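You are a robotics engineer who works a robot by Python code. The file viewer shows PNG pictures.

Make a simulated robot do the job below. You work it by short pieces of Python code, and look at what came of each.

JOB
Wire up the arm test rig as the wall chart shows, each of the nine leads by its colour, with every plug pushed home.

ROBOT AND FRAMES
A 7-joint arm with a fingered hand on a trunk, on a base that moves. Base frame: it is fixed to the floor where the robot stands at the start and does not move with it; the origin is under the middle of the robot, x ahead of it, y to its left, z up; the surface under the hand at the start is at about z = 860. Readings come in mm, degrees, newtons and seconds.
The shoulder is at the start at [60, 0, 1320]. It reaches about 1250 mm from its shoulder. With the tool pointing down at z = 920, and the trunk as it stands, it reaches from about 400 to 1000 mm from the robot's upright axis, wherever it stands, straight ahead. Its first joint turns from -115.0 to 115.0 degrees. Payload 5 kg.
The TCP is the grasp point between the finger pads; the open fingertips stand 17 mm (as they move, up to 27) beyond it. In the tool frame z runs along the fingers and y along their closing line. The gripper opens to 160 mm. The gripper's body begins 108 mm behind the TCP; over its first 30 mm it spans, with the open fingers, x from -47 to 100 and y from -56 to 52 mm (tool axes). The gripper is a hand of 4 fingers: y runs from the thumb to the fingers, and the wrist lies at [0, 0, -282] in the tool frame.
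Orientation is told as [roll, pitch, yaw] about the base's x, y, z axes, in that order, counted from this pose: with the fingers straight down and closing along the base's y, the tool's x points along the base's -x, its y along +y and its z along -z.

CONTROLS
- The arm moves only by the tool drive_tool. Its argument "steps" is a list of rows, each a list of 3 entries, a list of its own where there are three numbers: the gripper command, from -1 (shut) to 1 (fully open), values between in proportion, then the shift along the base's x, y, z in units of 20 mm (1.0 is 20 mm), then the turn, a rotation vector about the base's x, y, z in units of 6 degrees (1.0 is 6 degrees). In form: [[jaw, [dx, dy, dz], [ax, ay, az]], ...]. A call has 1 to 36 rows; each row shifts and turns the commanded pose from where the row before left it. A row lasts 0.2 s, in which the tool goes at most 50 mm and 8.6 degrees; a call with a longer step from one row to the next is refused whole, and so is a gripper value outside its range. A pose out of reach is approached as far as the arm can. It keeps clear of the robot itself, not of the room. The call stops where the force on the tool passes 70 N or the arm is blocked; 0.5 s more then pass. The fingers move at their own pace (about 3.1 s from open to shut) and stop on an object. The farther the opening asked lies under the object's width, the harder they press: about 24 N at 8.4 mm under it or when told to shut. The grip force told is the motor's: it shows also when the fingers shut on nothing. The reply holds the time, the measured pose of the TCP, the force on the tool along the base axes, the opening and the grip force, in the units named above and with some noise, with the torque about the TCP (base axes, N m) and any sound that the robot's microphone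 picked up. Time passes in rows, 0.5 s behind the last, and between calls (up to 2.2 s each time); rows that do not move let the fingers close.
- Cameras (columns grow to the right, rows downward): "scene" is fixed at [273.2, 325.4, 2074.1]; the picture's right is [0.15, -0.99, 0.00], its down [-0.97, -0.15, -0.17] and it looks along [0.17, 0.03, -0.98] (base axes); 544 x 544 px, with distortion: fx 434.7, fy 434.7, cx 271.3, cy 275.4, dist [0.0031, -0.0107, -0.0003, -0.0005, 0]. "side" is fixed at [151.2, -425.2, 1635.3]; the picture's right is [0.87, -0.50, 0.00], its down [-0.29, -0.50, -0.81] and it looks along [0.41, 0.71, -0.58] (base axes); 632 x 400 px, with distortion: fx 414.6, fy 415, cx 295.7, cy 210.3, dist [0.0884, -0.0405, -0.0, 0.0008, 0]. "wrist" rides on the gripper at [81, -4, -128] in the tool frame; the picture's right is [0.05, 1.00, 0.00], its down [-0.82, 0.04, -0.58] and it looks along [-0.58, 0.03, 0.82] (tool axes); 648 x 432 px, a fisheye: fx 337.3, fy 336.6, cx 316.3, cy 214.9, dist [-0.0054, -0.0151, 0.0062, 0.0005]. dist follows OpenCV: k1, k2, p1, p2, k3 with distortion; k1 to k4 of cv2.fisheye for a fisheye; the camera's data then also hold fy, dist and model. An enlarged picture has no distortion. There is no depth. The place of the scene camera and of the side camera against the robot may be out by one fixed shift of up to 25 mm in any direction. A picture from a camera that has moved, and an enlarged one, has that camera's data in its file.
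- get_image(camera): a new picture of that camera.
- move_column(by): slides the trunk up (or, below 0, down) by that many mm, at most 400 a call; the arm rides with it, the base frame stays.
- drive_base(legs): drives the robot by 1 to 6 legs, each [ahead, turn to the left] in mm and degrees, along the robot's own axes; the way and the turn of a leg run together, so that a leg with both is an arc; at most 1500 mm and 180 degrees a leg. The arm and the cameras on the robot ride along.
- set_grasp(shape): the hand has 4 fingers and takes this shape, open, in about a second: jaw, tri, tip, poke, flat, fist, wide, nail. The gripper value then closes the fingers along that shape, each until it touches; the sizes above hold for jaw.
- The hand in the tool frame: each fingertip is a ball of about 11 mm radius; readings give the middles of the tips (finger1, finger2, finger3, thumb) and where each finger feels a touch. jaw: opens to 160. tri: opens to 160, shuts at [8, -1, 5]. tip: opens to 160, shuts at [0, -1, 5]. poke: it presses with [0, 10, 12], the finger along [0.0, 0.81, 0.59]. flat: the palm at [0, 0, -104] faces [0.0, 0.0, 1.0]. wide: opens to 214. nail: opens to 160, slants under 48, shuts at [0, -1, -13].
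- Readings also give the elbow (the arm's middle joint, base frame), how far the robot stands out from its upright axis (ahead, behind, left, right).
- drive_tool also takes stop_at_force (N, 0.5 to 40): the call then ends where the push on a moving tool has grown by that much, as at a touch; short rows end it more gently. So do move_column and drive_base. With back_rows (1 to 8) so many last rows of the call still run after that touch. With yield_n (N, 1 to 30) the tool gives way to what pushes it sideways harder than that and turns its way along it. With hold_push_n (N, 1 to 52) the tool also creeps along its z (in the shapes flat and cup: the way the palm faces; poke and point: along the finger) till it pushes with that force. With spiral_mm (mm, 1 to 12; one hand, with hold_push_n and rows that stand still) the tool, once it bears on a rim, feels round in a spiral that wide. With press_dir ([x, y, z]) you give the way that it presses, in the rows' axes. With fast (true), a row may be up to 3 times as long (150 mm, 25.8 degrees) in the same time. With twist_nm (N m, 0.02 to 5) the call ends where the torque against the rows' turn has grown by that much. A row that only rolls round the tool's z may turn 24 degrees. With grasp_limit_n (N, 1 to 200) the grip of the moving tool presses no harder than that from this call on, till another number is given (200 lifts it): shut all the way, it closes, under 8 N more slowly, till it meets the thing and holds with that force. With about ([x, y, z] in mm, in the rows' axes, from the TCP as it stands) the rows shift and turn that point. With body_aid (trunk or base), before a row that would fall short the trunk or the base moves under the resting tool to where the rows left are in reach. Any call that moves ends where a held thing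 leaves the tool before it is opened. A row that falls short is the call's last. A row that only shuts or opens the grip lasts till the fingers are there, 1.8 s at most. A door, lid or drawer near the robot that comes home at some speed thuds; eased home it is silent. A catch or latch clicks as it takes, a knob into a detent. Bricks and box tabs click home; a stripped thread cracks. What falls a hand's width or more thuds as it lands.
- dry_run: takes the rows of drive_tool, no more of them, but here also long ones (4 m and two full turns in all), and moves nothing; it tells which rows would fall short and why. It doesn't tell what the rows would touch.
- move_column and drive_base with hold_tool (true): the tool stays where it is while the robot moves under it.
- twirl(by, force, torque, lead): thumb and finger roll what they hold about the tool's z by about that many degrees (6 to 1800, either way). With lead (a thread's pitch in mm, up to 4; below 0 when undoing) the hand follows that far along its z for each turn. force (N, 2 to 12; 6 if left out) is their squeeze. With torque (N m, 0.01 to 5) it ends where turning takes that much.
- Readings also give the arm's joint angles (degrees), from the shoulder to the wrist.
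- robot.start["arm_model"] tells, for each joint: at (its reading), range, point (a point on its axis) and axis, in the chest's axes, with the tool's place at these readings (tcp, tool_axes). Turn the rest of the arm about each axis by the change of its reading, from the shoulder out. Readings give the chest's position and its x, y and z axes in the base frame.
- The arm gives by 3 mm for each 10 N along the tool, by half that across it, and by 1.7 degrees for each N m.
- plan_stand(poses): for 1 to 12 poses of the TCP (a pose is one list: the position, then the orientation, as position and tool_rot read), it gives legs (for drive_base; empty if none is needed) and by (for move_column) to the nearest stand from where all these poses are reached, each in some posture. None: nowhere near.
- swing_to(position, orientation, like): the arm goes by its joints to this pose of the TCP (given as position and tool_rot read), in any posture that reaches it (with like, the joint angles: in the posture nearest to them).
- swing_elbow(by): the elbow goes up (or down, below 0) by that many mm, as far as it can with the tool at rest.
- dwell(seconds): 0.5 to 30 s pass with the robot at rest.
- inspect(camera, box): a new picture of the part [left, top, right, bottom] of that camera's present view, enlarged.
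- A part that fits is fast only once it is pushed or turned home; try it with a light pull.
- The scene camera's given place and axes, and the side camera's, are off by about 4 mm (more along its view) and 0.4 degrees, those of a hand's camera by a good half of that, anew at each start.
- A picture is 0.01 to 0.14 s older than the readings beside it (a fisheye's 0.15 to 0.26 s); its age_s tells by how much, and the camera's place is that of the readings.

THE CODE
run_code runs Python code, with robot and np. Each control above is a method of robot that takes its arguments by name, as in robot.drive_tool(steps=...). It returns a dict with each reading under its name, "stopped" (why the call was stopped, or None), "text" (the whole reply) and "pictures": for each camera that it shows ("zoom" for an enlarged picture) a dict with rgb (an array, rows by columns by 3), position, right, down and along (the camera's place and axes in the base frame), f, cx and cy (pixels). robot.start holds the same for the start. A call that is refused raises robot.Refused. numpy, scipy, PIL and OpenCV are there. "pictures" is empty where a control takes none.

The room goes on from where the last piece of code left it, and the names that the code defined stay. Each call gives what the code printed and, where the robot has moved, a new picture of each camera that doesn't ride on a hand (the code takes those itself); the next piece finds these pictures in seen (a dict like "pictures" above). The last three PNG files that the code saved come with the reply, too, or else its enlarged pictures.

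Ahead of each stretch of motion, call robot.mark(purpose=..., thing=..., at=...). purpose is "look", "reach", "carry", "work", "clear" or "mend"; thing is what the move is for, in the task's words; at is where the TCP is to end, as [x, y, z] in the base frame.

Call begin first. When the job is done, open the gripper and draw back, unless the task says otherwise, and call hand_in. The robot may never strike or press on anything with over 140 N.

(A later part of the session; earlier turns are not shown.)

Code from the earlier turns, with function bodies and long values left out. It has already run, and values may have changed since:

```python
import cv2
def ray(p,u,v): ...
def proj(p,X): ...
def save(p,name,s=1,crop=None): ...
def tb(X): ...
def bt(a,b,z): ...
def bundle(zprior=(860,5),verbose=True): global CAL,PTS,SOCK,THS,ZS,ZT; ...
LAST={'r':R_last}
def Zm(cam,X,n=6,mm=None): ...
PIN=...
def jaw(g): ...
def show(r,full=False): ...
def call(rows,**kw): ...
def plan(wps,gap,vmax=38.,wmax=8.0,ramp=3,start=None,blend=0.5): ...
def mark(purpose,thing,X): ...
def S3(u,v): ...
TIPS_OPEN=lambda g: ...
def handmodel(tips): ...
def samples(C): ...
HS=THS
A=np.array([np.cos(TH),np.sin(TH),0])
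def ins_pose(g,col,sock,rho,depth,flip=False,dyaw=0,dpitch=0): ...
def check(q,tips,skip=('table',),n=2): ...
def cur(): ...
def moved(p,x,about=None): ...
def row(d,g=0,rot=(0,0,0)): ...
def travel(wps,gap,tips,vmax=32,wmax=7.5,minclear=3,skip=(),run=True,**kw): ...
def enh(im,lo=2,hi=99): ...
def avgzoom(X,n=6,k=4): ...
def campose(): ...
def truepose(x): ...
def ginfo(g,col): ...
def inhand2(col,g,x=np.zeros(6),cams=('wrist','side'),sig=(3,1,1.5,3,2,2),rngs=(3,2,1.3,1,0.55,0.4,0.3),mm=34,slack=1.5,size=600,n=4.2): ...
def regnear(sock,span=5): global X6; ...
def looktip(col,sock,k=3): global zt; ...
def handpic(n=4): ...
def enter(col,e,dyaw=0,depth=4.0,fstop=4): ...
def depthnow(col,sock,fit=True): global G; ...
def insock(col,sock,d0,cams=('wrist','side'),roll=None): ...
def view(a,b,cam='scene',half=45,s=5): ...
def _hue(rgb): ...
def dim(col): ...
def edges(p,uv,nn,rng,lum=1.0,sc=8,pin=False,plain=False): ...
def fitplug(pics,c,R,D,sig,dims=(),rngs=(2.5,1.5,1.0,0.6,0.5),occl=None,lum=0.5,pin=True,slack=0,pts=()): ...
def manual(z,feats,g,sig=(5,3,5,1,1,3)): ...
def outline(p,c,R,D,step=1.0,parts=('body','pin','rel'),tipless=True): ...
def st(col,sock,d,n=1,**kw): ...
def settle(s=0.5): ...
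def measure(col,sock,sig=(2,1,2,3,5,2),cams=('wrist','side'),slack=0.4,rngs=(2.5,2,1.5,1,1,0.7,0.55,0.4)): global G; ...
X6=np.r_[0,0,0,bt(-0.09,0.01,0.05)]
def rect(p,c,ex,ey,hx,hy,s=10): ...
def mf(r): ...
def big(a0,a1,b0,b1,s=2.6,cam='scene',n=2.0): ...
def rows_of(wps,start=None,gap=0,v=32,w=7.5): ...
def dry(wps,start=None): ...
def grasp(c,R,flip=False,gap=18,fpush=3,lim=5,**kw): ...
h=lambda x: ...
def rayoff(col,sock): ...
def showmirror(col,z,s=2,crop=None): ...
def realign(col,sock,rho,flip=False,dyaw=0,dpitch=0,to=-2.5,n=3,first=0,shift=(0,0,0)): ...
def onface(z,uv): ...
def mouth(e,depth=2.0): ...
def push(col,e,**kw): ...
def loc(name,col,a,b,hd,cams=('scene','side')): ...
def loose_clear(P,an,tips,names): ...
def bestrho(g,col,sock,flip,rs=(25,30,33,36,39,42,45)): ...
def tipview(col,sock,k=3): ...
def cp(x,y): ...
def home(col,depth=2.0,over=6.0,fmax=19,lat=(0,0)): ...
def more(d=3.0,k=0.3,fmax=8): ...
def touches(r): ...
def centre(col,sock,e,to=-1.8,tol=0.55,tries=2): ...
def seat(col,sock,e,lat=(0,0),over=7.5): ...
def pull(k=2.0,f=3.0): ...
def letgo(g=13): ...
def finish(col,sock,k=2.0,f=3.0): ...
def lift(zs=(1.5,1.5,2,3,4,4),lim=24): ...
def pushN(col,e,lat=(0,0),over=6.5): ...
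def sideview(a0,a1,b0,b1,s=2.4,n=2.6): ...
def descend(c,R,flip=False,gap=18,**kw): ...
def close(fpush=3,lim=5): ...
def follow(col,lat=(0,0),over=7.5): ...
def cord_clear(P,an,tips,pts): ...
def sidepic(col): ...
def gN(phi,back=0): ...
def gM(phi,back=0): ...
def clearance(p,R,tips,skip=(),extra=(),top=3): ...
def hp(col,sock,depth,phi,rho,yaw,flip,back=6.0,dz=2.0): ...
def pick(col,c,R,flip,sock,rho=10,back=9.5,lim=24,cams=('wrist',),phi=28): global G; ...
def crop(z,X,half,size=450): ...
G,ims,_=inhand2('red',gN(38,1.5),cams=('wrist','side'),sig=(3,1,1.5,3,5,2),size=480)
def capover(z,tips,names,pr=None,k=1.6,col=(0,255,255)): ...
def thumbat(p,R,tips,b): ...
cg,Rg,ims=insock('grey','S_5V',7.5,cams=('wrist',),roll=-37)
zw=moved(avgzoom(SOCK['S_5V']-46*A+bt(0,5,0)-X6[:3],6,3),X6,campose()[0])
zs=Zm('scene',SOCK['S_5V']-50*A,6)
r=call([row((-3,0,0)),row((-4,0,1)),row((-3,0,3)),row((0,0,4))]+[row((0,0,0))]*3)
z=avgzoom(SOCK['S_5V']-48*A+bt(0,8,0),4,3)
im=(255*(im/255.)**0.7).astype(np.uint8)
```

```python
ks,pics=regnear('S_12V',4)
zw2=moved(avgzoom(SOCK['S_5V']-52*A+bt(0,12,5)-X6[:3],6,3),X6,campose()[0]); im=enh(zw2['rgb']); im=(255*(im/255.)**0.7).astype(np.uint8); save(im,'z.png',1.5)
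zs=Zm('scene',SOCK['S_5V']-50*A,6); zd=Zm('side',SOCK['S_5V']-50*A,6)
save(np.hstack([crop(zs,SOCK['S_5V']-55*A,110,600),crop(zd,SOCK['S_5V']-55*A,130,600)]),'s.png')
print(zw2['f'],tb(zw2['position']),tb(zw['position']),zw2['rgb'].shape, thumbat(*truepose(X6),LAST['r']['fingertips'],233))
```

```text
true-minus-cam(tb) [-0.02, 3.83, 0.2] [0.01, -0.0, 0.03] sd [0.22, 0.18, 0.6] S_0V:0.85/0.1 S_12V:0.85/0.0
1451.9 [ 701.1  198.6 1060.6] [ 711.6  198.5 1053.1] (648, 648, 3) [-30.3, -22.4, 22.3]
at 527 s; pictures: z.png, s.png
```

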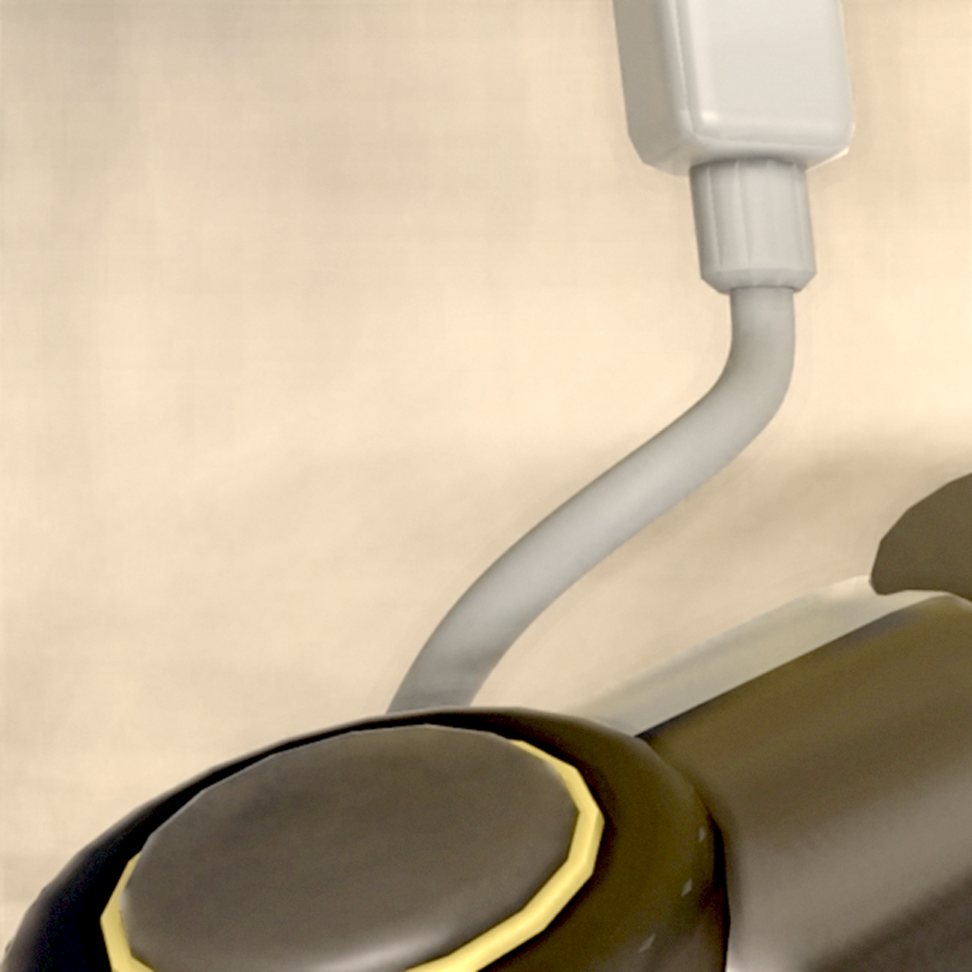

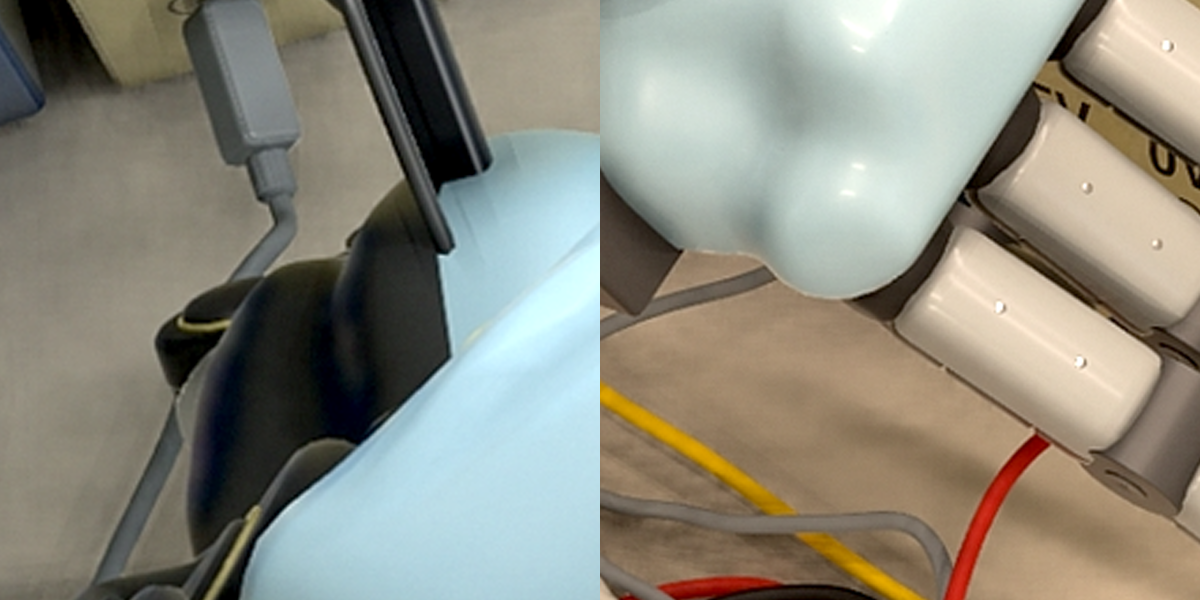

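```python
def pt3(z,x,y,dist):
    d=ray(z,(x+.5)/1.5-.5,(y+.5)/1.5-.5); d=d/np.linalg.norm(d); return z['position']+dist*d
d0=np.linalg.norm(SOCK['S_5V']-38.5*A-zw2['position'])
CP=[pt3(zw2,x,y,d0*63/w) for x,y,w in ((763,292,63),(760,365,67),(735,422,71),(600,515,76),(445,680,78))]
for q in CP: print(tb(q)-[0,0,ZS])
G,ims,_=inhand2('red',G,X6,cams=('wrist',),sig=(1,1,1,3,2,2),size=400)
tips=LAST['r']['fingertips']
for d in (-4,8):
    Ph,ah,Rh_,ph=ins_pose(G,'red','S_12V',10,d,False,-3.5,1.0)
    for nm,a_,b_,r_ in handmodel(tips):
        if nm in('thm',): print(d,nm,tb(ph+Rh_@a_)-[0,0,ZS],tb(ph+Rh_@b_)-[0,0,ZS])
    P,rr,n=samples(handmodel(tips)); W=ph+P@Rh_.T
    print([round(float((np.linalg.norm(W-q,axis=1)-rr).min()-2.3),1) for q in CP])
```

```text
[712.5 232.2  -0.1]
[707.3 230.8   9.3]
[703.6 230.7  18.1]
[698.6 235.6  29.2]
[690.5 242.1  35.3]
in hand: centre [1.3, -0.7, 6.2] tip [28.0, -1.1, 19.9] phi 27.2 delta -0.8 sd [0.03, 0.03, 0.25, 0.58, 0.87, 0.1] off [0. 0. 0.]
-4 thm [705.9 209.4  15.3] [692.7 237.   39.4]
[12.2, 3.7, -3.2, -8.4, -10.9]
8 thm [717.9 209.4  15.3] [704.7 237.   39.4]
[11.0, 3.7, -1.7, -5.8, -2.2]
at 527 s; pictures: 2495_zoom.png, 2497_zoom.png
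```

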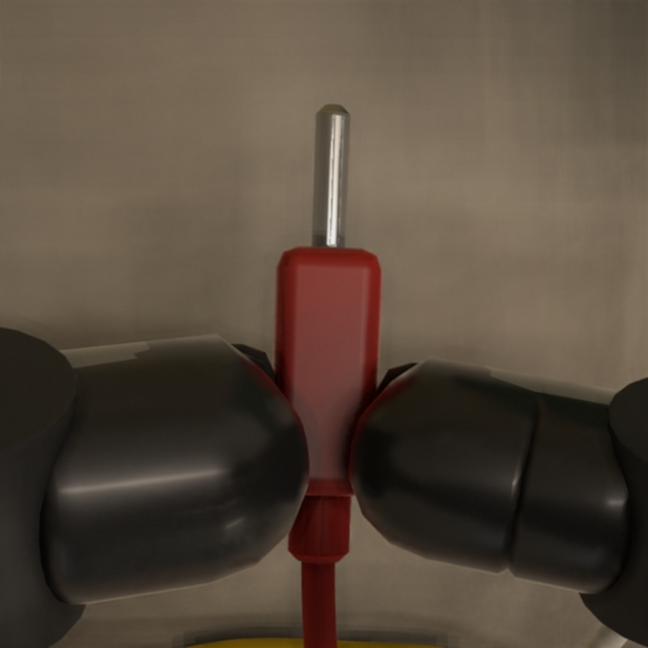

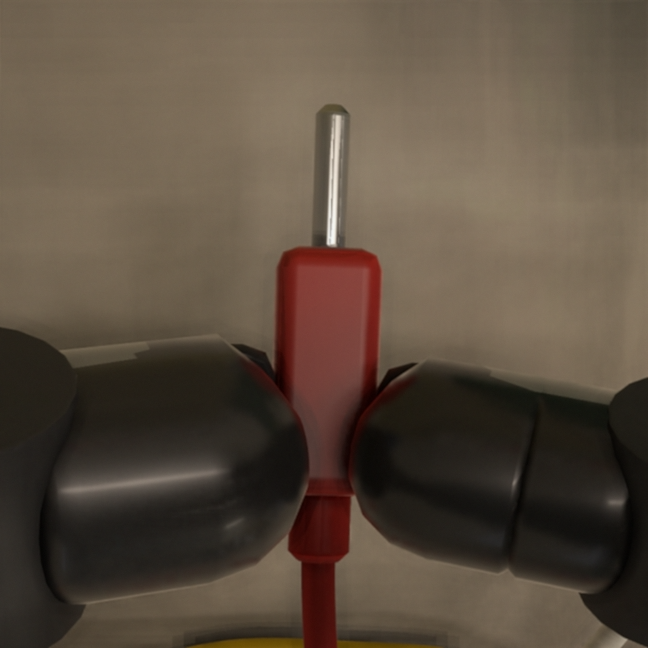

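```python
P1,an1,R1,p1=ins_pose(G,'red','S_12V',10,-4.5,False,-3.5,1.0); an1[0]+=360
P1c=P1-np.array(bt(0,2.6,-0.8)); print(tb(P1c),an1)
mark('carry','red plug to supply 12V',P1c)
w=[(P1c+bt(-12,-22,9),an1),(P1c+bt(-1,-20,7),an1),(P1c,an1)]
rows,q=plan(w,0,vmax=9); print(len(rows),check(q[1:],tips,skip=('S_12V',)))
r=call(rows+[row((0,0,0))]*3,stop_at_force=3); show(r); print(mf(r))
z=avgzoom(SOCK['S_5V']-40*A+bt(0,8,0),3,2); im=enh(z['rgb']); im=(255*(im/255.)**0.7).astype(np.uint8); save(im,'s.png',1.2)
e=measure('red','S_12V',cams=('wrist',),sig=(1,1,1,3,2,2),rngs=(1.5,1,1,.7,.55,.4))
```

```text
[705.9 168.4 916.7] [380.8  28.4  10. ]
9 [(4.8, 'driver', 'f1d', 6), (5.2, 'driver', 'f1d', 5)]
t 530.5 pinch(tb) [705.3 168.6 916.6] ang [355.3  28.4  10. ] F(tb) [ 0.3 -0.1 -0.2] gap 1.9 grip 11.2 stop None
    mean force: [-0.07, -0.04, -0.1]
    touch: [-, [-3.0, 5.1, -2.2], -, [-1.6, -6.8, -2.4]]
    joints allow a turn about the tool's z of: [360.0, -100.0]
[-0.1 -0.  -0.1]
true-minus-cam(tb) [0.04, 2.06, -0.43] [-0.0, 0.0, 0.04] sd [0.15, 0.11, 0.61] S_0V:0.76/0.1 S_12V:0.80/0.1
in hand: centre [1.2, -0.7, 6.4] tip [27.9, -1.1, 20.2] phi 27.4 delta -0.8 sd [0.03, 0.03, 0.24, 0.58, 0.84, 0.1] off [0. 0. 0.]
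tip-socket (a,b,z) [-3.32, -0.39, -0.37] yaw -3.8 pitch 1.0
at 531 s; pictures: scene, side, s.png, z.png
```

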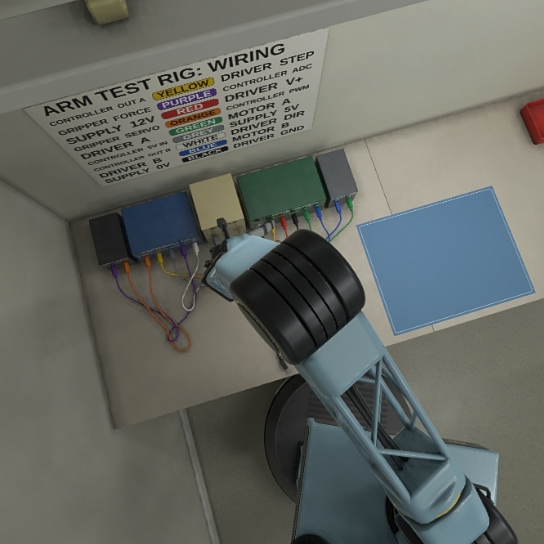

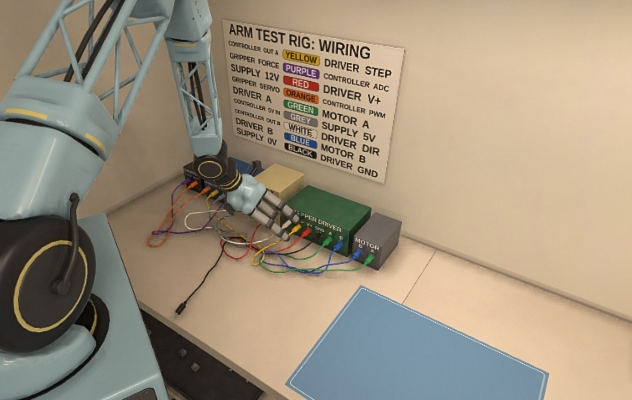

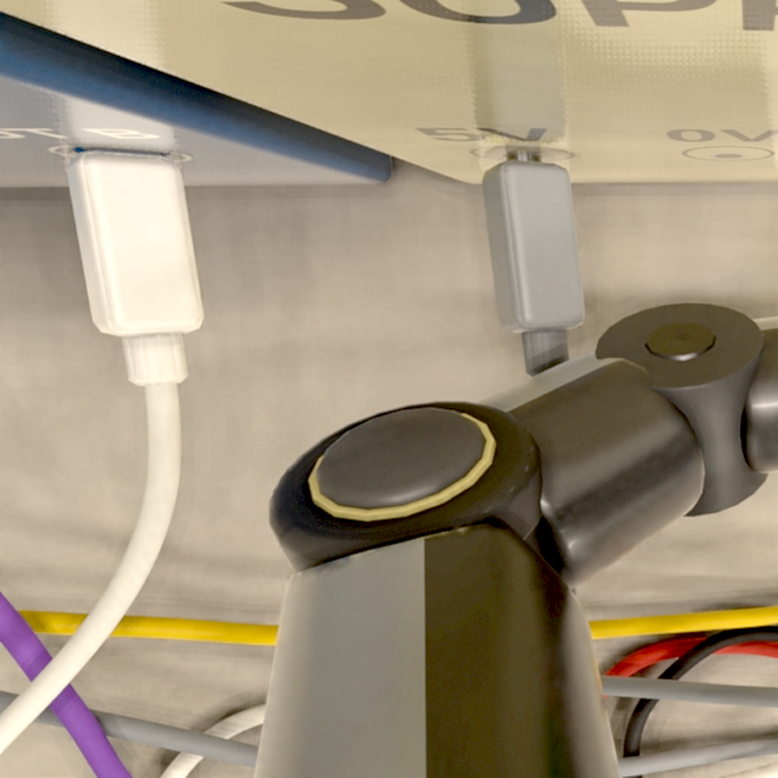

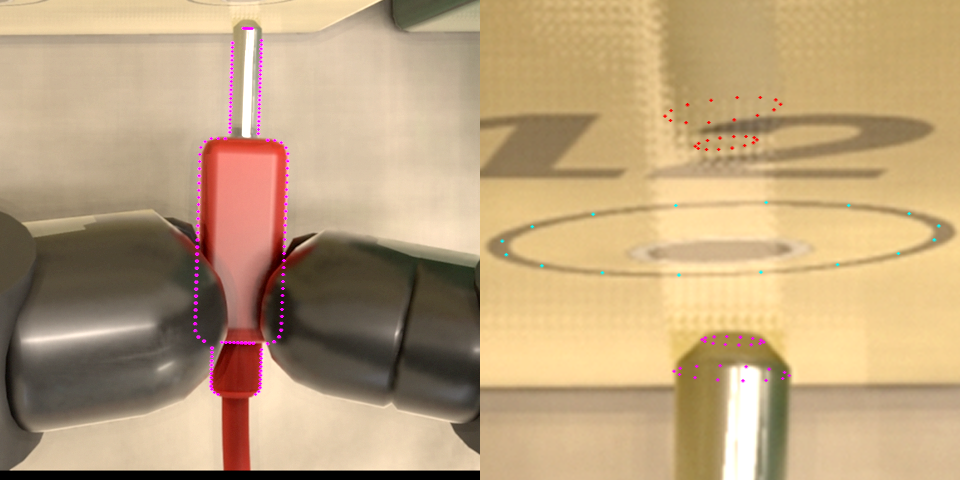

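```python
mark('work','red plug into supply 12V',cur()[0]+11*A)
F=mouth(np.array([-3.3,-0.2,-0.7]),depth=2.0); print(LAST['r']['fingertips'],LAST['r']['wrist_torque'])
e=measure('red','S_12V',cams=('wrist',),sig=(1,1,1,3,2,2),rngs=(1.5,1,1,.7,.55,.4)); print(clearance(*truepose(X6),LAST['r']['fingertips'],skip=('S_12V',)))
```

```text
t 532.1 pinch(tb) [710.9 168.1 917.3] ang [355.3  28.4  10. ] F(tb) [-1.3 -0.2 -0.1] gap 1.4 grip 11.4 stop None
    mean force: [-0.03, -0.31, -0.18]
    touch: [-, [-2.9, 4.9, -2.0], -, [-1.6, -7.4, -2.3]]
    joints allow a turn about the tool's z of: [360.0, -100.0]
   mean F(tb) [-0.2 -0.3 -0.2]
[[29.2, 93.3, 4.6], [-0.4, 12.0, -11.1], [-30.6, 94.1, 5.0], [0.0, -15.9, -12.5]] [0.01, -0.01, -0.06]
true-minus-cam(tb) [0.4, 1.56, 0.05] [0.0, -0.0, 0.01] sd [0.31, 0.19, 1.99] S_0V:0.67/0.0
in hand: centre [1.3, -0.7, 6.4] tip [27.9, -1.1, 20.1] phi 27.3 delta -0.7 sd [0.03, 0.03, 0.25, 0.59, 0.85, 0.1] off [0. 0. 0.]
tip-socket (a,b,z) [0.94, -0.06, 0.97] yaw -3.9 pitch 0.9
[(2.4, 'driver', 'f1d'), (10.5, 'S_5V', 'thm'), (11.3, 'S_5Vr', 'thm')]
at 532 s; pictures: scene, side, z.png
```

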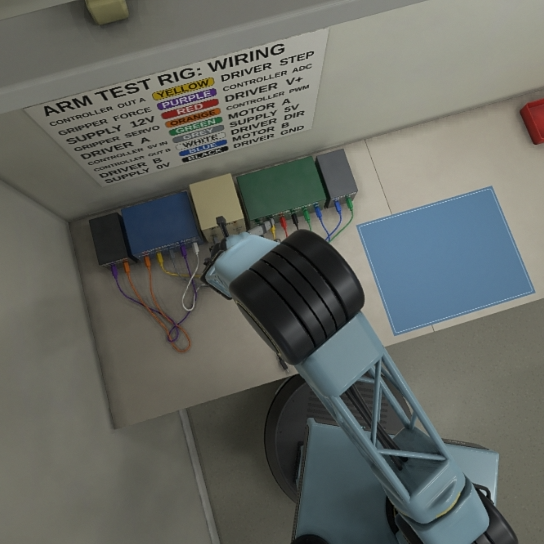

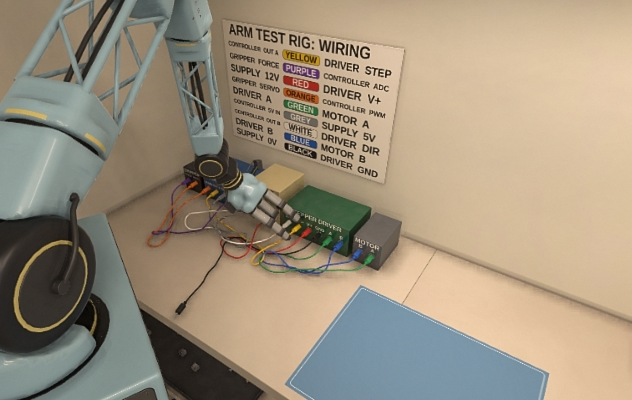

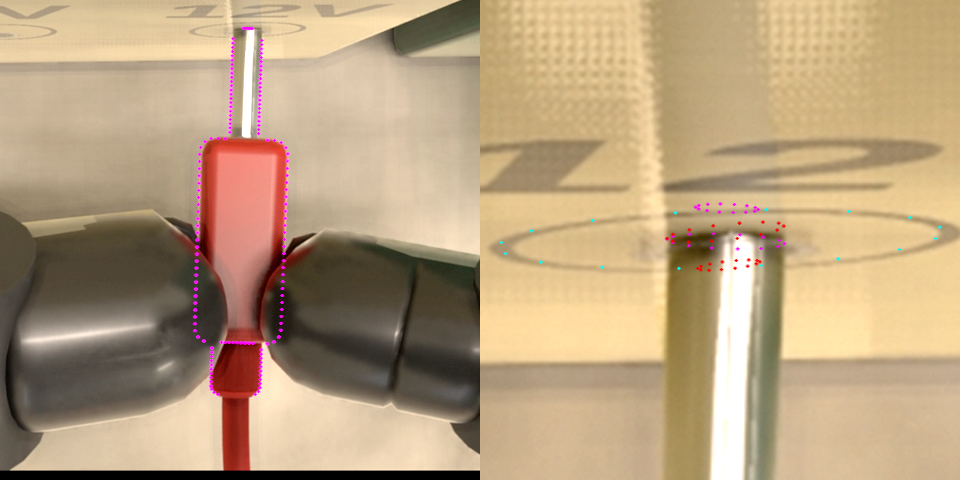

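```python
def rowabout(d,yaw,lever,g=0):
    """advance d (table axes) while turning by yaw about a point `lever` ahead of the TCP"""
    return row((d[0],d[1]-lever*np.sin(np.radians(yaw)),d[2]),g=g,rot=(0,0,yaw))
pt,Rt=truepose(X6); lev=(SOCK['S_12V']-pt)@A; print(lev)
r=call([row((1.5,0,0)),rowabout((1.7,0,0),-1.1,lev),rowabout((1.7,0,0),-1.1,lev),row((0.8,0,0))]+[row((0,0,0))]*3,stop_at_force=4); show(r); print(mf(r),r['fingertips'],r['wrist_torque'])
def depthview(col,sock,roll=10,d0=6):
    c,R,ims=insock(col,sock,d0,cams=('wrist',),roll=-roll)
    p,Rr=truepose(X6); z=Zm('wrist',p+Rr@np.array(LAST['r']['fingertips'][0])-X6[:3],4)
    save(np.hstack([enh(ims[0]),cv2.resize(enh(z['rgb']),(450,450))]),'z.png'); return c,R
regnear('S_12V',4); cr,Rr_=depthview('red','S_12V'); print(clearance(*truepose(X6),LAST['r']['fingertips'],skip=('S_12V',)))
```

```text
33.088389298228535
t 533.5 pinch(tb) [713.3 170.4 916.5] ang [353.7  28.3  10.2] F(tb) [-1.4  0.2  1.1] gap 0.3 grip 23.3 stop stopped in row 4: the force on the tool changed by as much as was asked; the commanded pose now lies on the row's line, as far along as the tool got
    touch: [-, [-2.9, 4.4, -1.2], -, [-1.5, -7.4, -1.0]]
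    joints allow a turn about the tool's z of: [360.0, -100.0]
    stopped in row 4: the force on the tool changed by as much as was asked; the commanded pose now lies on the row's line, as far along as the tool got
None [[30.6, 93.7, 3.2], [-0.4, 12.0, -11.1], [-29.8, 95.1, 5.0], [0.0, -15.9, -12.5]] [-0.05, 0.0, -0.04]
true-minus-cam(tb) [0.39, 2.01, 0.03] [0.0, -0.0, 0.01] sd [0.28, 0.18, 1.99] S_0V:0.55/0.0
S_12V depth 4.7 of 16 yaw -6.7 pitch 1.4 roll -21.6 sd 0.07
[(0.6, 'driver', 'f1d'), (7.4, 'S_5V', 'thm'), (9.6, 'S_5Vr', 'thm')]
at 533 s; pictures: scene, side, z.png
```

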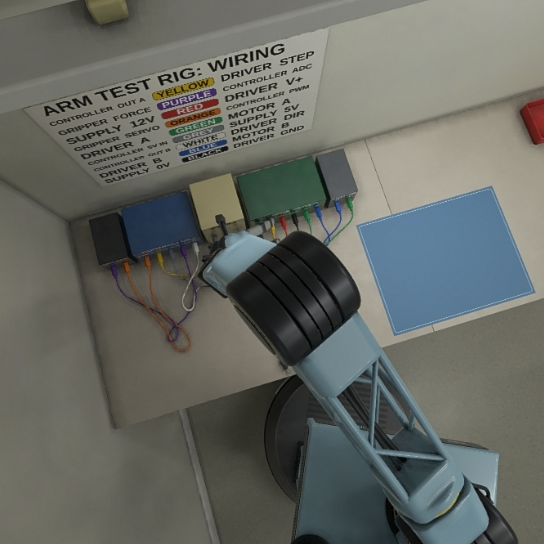

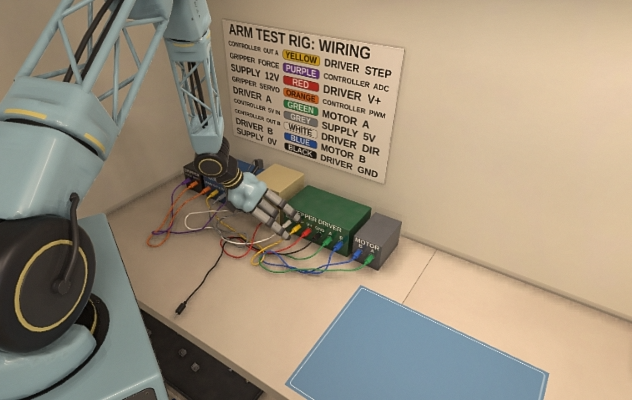

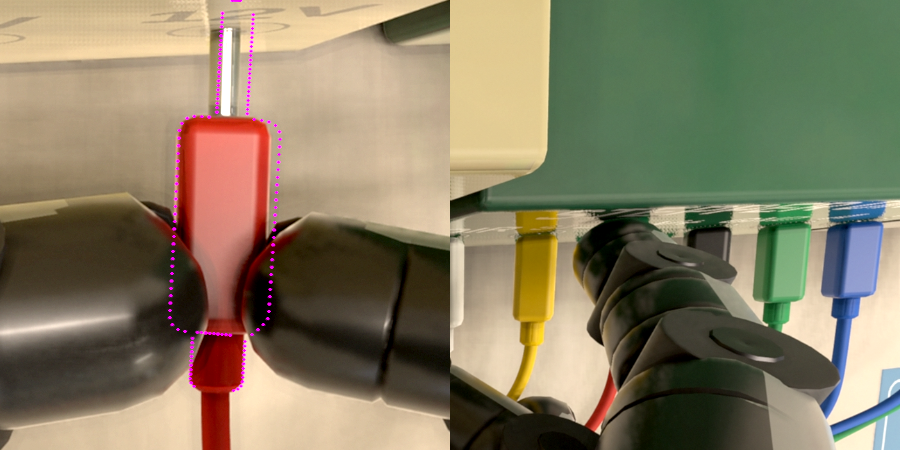

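```python
r=call([row((0,0,0))]*4,grasp_limit_n=3); show(r); print(mf(r),r['fingertips'],r['wrist_torque'])
e=measure('red','S_12V',cams=('wrist',),sig=(1.5,1,1.5,3,4,3),rngs=(1.5,1,1,.7,.55,.4)); print(clearance(*truepose(X6),LAST['r']['fingertips'],skip=('S_12V',)))
```

```text
t 534.7 pinch(tb) [713.2 170.4 916.4] ang [353.3  28.3  10. ] F(tb) [-0.8 -0.5  0.4] gap 1.4 grip 2.4 stop None
    mean force: [-0.55, -0.55, 0.56]
    touch: [-, [-2.6, 5.1, -2.4], -, [-2.2, -7.9, -2.3]]
    joints allow a turn about the tool's z of: [360.0, -100.0]
[-0.7 -0.3  0.6] [[30.1, 105.2, -0.7], [0.3, 12.7, -10.2], [-30.0, 106.0, -1.5], [0.0, -15.9, -12.5]] [0.0, 0.01, -0.02]
true-minus-cam(tb) [0.72, 3.21, 0.03] [0.0, -0.0, 0.01] sd [0.28, 0.18, 1.99] S_0V:0.54/0.1
in hand: centre [1.6, -0.8, 6.5] tip [28.8, -1.7, 19.1] phi 24.9 delta -1.8 sd [0.06, 0.04, 0.4, 0.77, 0.98, 0.11] off [0. 0. 0.]
tip-socket (a,b,z) [4.6, 0.09, 1.92] yaw -4.4 pitch 2.9
[(5.1, 'driver', 'f1d'), (7.8, 'S_5V', 'thm'), (10.0, 'S_5Vr', 'thm')]
at 535 s; pictures: scene, side, z.png
```

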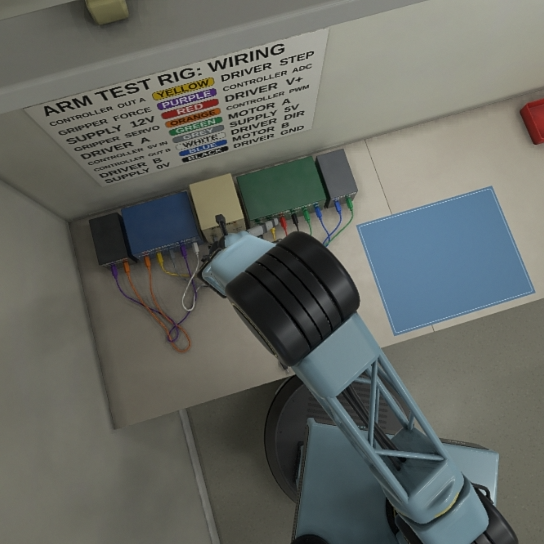

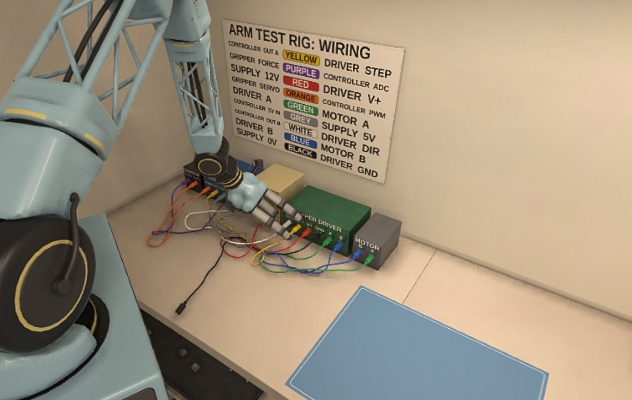

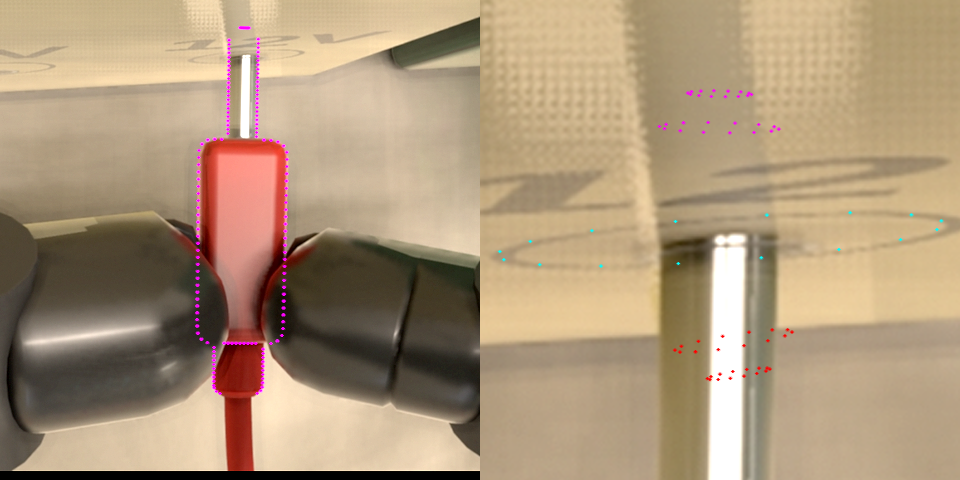

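```python
r=call([row((1.2,-0.5,0.4)),row((1.3,-0.5,0.3)),row((1.2,-0.3,0)),row((0.8,0,0))]+[row((0,0,0))]*3,stop_at_force=4); show(r); print(mf(r),r['fingertips'],r['wrist_torque'])
e=measure('red','S_12V',cams=('wrist',),sig=(2,1,1.5,3,4,3),rngs=(2,1.5,1,1,.7,.55,.4)); print(clearance(*truepose(X6),LAST['r']['fingertips'],skip=('S_12V',)))
```

```text
t 536.2 pinch(tb) [718.3 168.2 918.6] ang [353.3  28.3  10. ] F(tb) [-1.6  0.6  0.7] gap 1.7 grip 2.6 stop None
    mean force: [-1.67, -0.59, 0.22]
    touch: [-, [-3.7, 5.1, -0.3], -, [-0.2, -7.5, -1.3]]
    joints allow a turn about the tool's z of: [360.0, -100.0]
[-1.8  0.2  0.2] [[30.0, 110.1, -4.2], [0.3, 12.7, -10.2], [-30.2, 110.6, -3.7], [0.0, -15.9, -12.5]] [0.03, 0.02, 0.0]
no rings
in hand: centre [0.2, -1.0, 5.2] tip [27.0, -2.8, 18.4] phi 26.3 delta -3.5 sd [0.15, 0.04, 0.71, 0.88, 2.46, 0.16] off [0. 0. 0.]
tip-socket (a,b,z) [6.07, -2.41, 3.5] yaw -3.0 pitch 1.4
[(4.2, 'driver', 'f1d'), (10.9, 'S_5V', 'thm'), (14.1, 'S_5Vr', 'thm')]
at 536 s; pictures: scene, side, z.png
```

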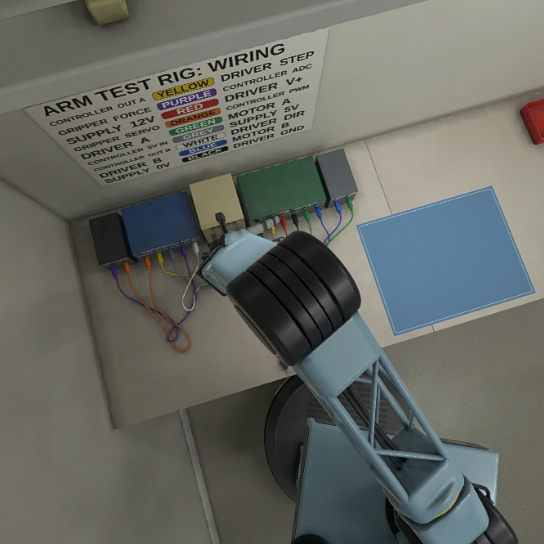

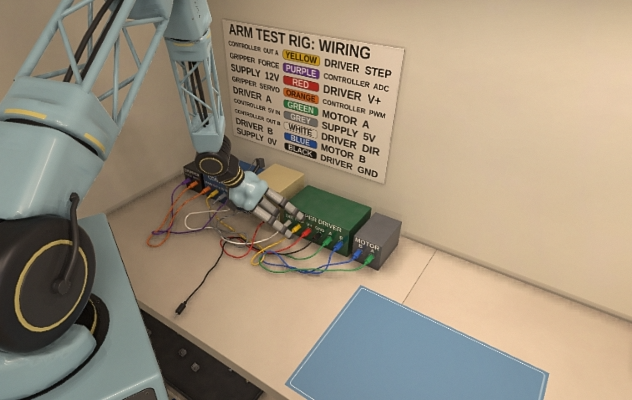

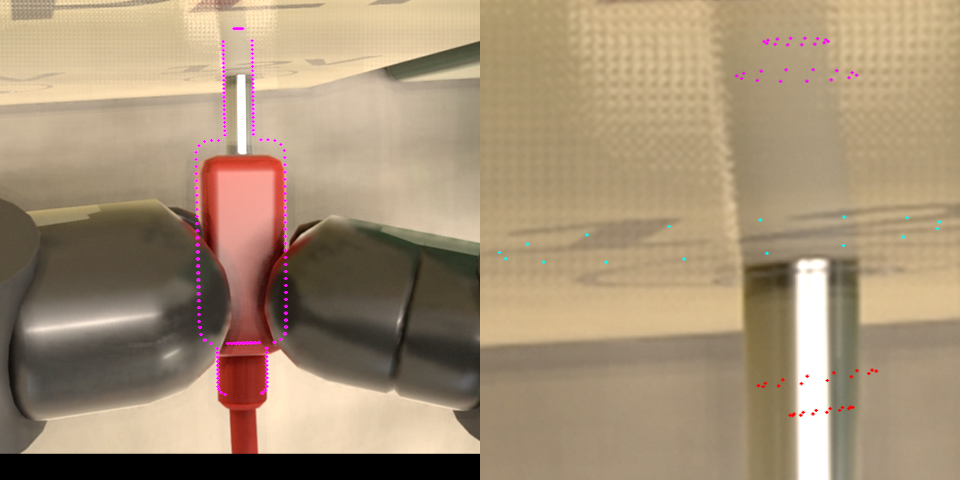

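```python
mark('clear','red plug, half in, to grip it from behind',cur()[0]+bt(-30,0,60))
r=call([row((-0.7,0,0),g=0),[jaw(14),[0,0,0],[0,0,0]],[jaw(14),[0,0,0],[0,0,0]]],grasp_limit_n=200); show(r); print(r['fingertips'])
z=avgzoom(SOCK['S_12V']-25*A,4,2); save(enh(z['rgb']),'z.png',1.2)
```

```text
t 538.0 pinch(tb) [718.4 167.5 916.9] ang [353.3  28.3  10. ] F(tb) [ 1.1 -0.9  1.1] gap 14.2 grip 0.1 stop None
    mean force: [-0.16, -0.33, -0.03]
    joints allow a turn about the tool's z of: [360.0, -100.0]
[[29.8, 124.4, -14.9], [1.0, 17.9, -11.6], [-29.9, 124.5, -14.0], [0.2, -20.2, -13.6]]
at 538 s; pictures: scene, side, z.png
```

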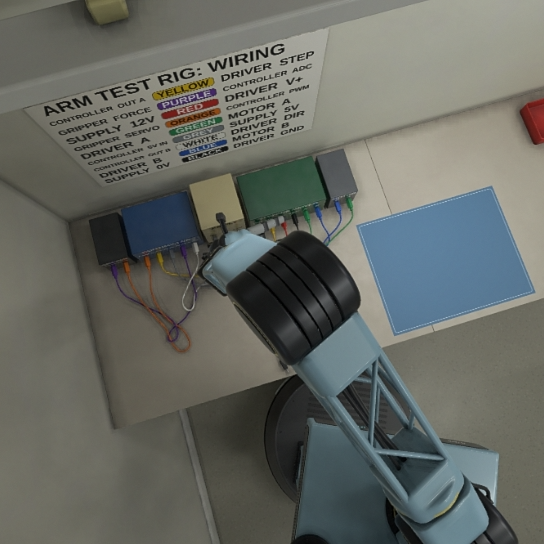

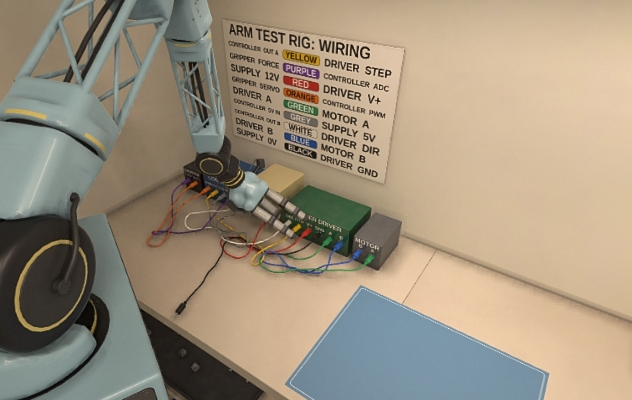

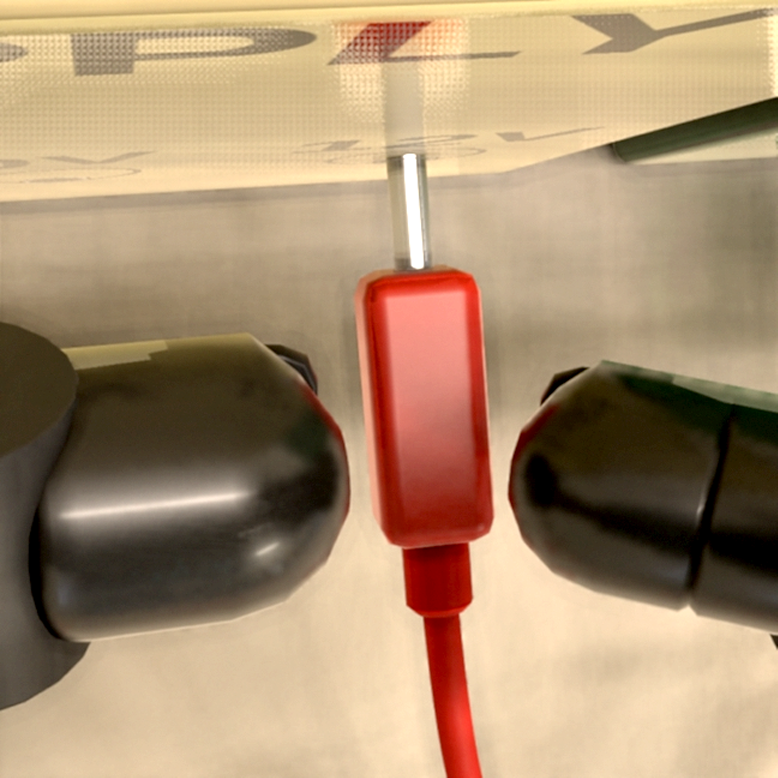

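```python
P0,a0=cur(); an=np.array([360+HS-2,30,8.])
w=[(P0+bt(-6,2,24),a0),(bt(688,170,ZS+72),an)]
r=travel(w,14,TIPS_OPEN(14),skip=('S_12V',))
if r is not None:
    r=robot.set_grasp(shape='tip'); LAST['r']=r; show(r); print(r['fingertips'])
    settle(); save(enh(robot.get_image(camera='wrist')['pictures']['wrist']['rgb']),'z.png',2)
    z=Zm('side',SOCK['S_12V']-40*A+[0,0,30],3.5); save(enh(z['rgb']),'s.png',2)
```

```text
rows 5 clear [(12.6, 'driver', 'f1d', 0), (23.5, 'supply', 'thm', 1)]
t 539.4 pinch(tb) [686.3 172.2 972.3] ang [358.   30.1   7.8] F(tb) [ 0.5 -0.2 -0.1] gap 14.2 grip 0.1 stop None
    joints allow a turn about the tool's z of: [360.0, -100.0]
   rows 5 err [-1.7  2.2 -0.3] [ 0.   0.1 -0.2] q [-44.6, 46.0, 6.6, 119.1, -113.7, 25.5, -136.8]
t 540.3 pinch(tb) [686.7 172.2 972.6] ang [358.   30.    7.8] F(tb) [-0.6  0.6  0.7] gap 159.9 grip 0.0 stop None
[[29.2, 124.6, -14.2], [-0.4, 88.4, 7.6], [-30.3, 123.5, -14.6], [-0.4, -89.4, 6.5]]
at 541 s; pictures: scene, side, z.png, s.png
```

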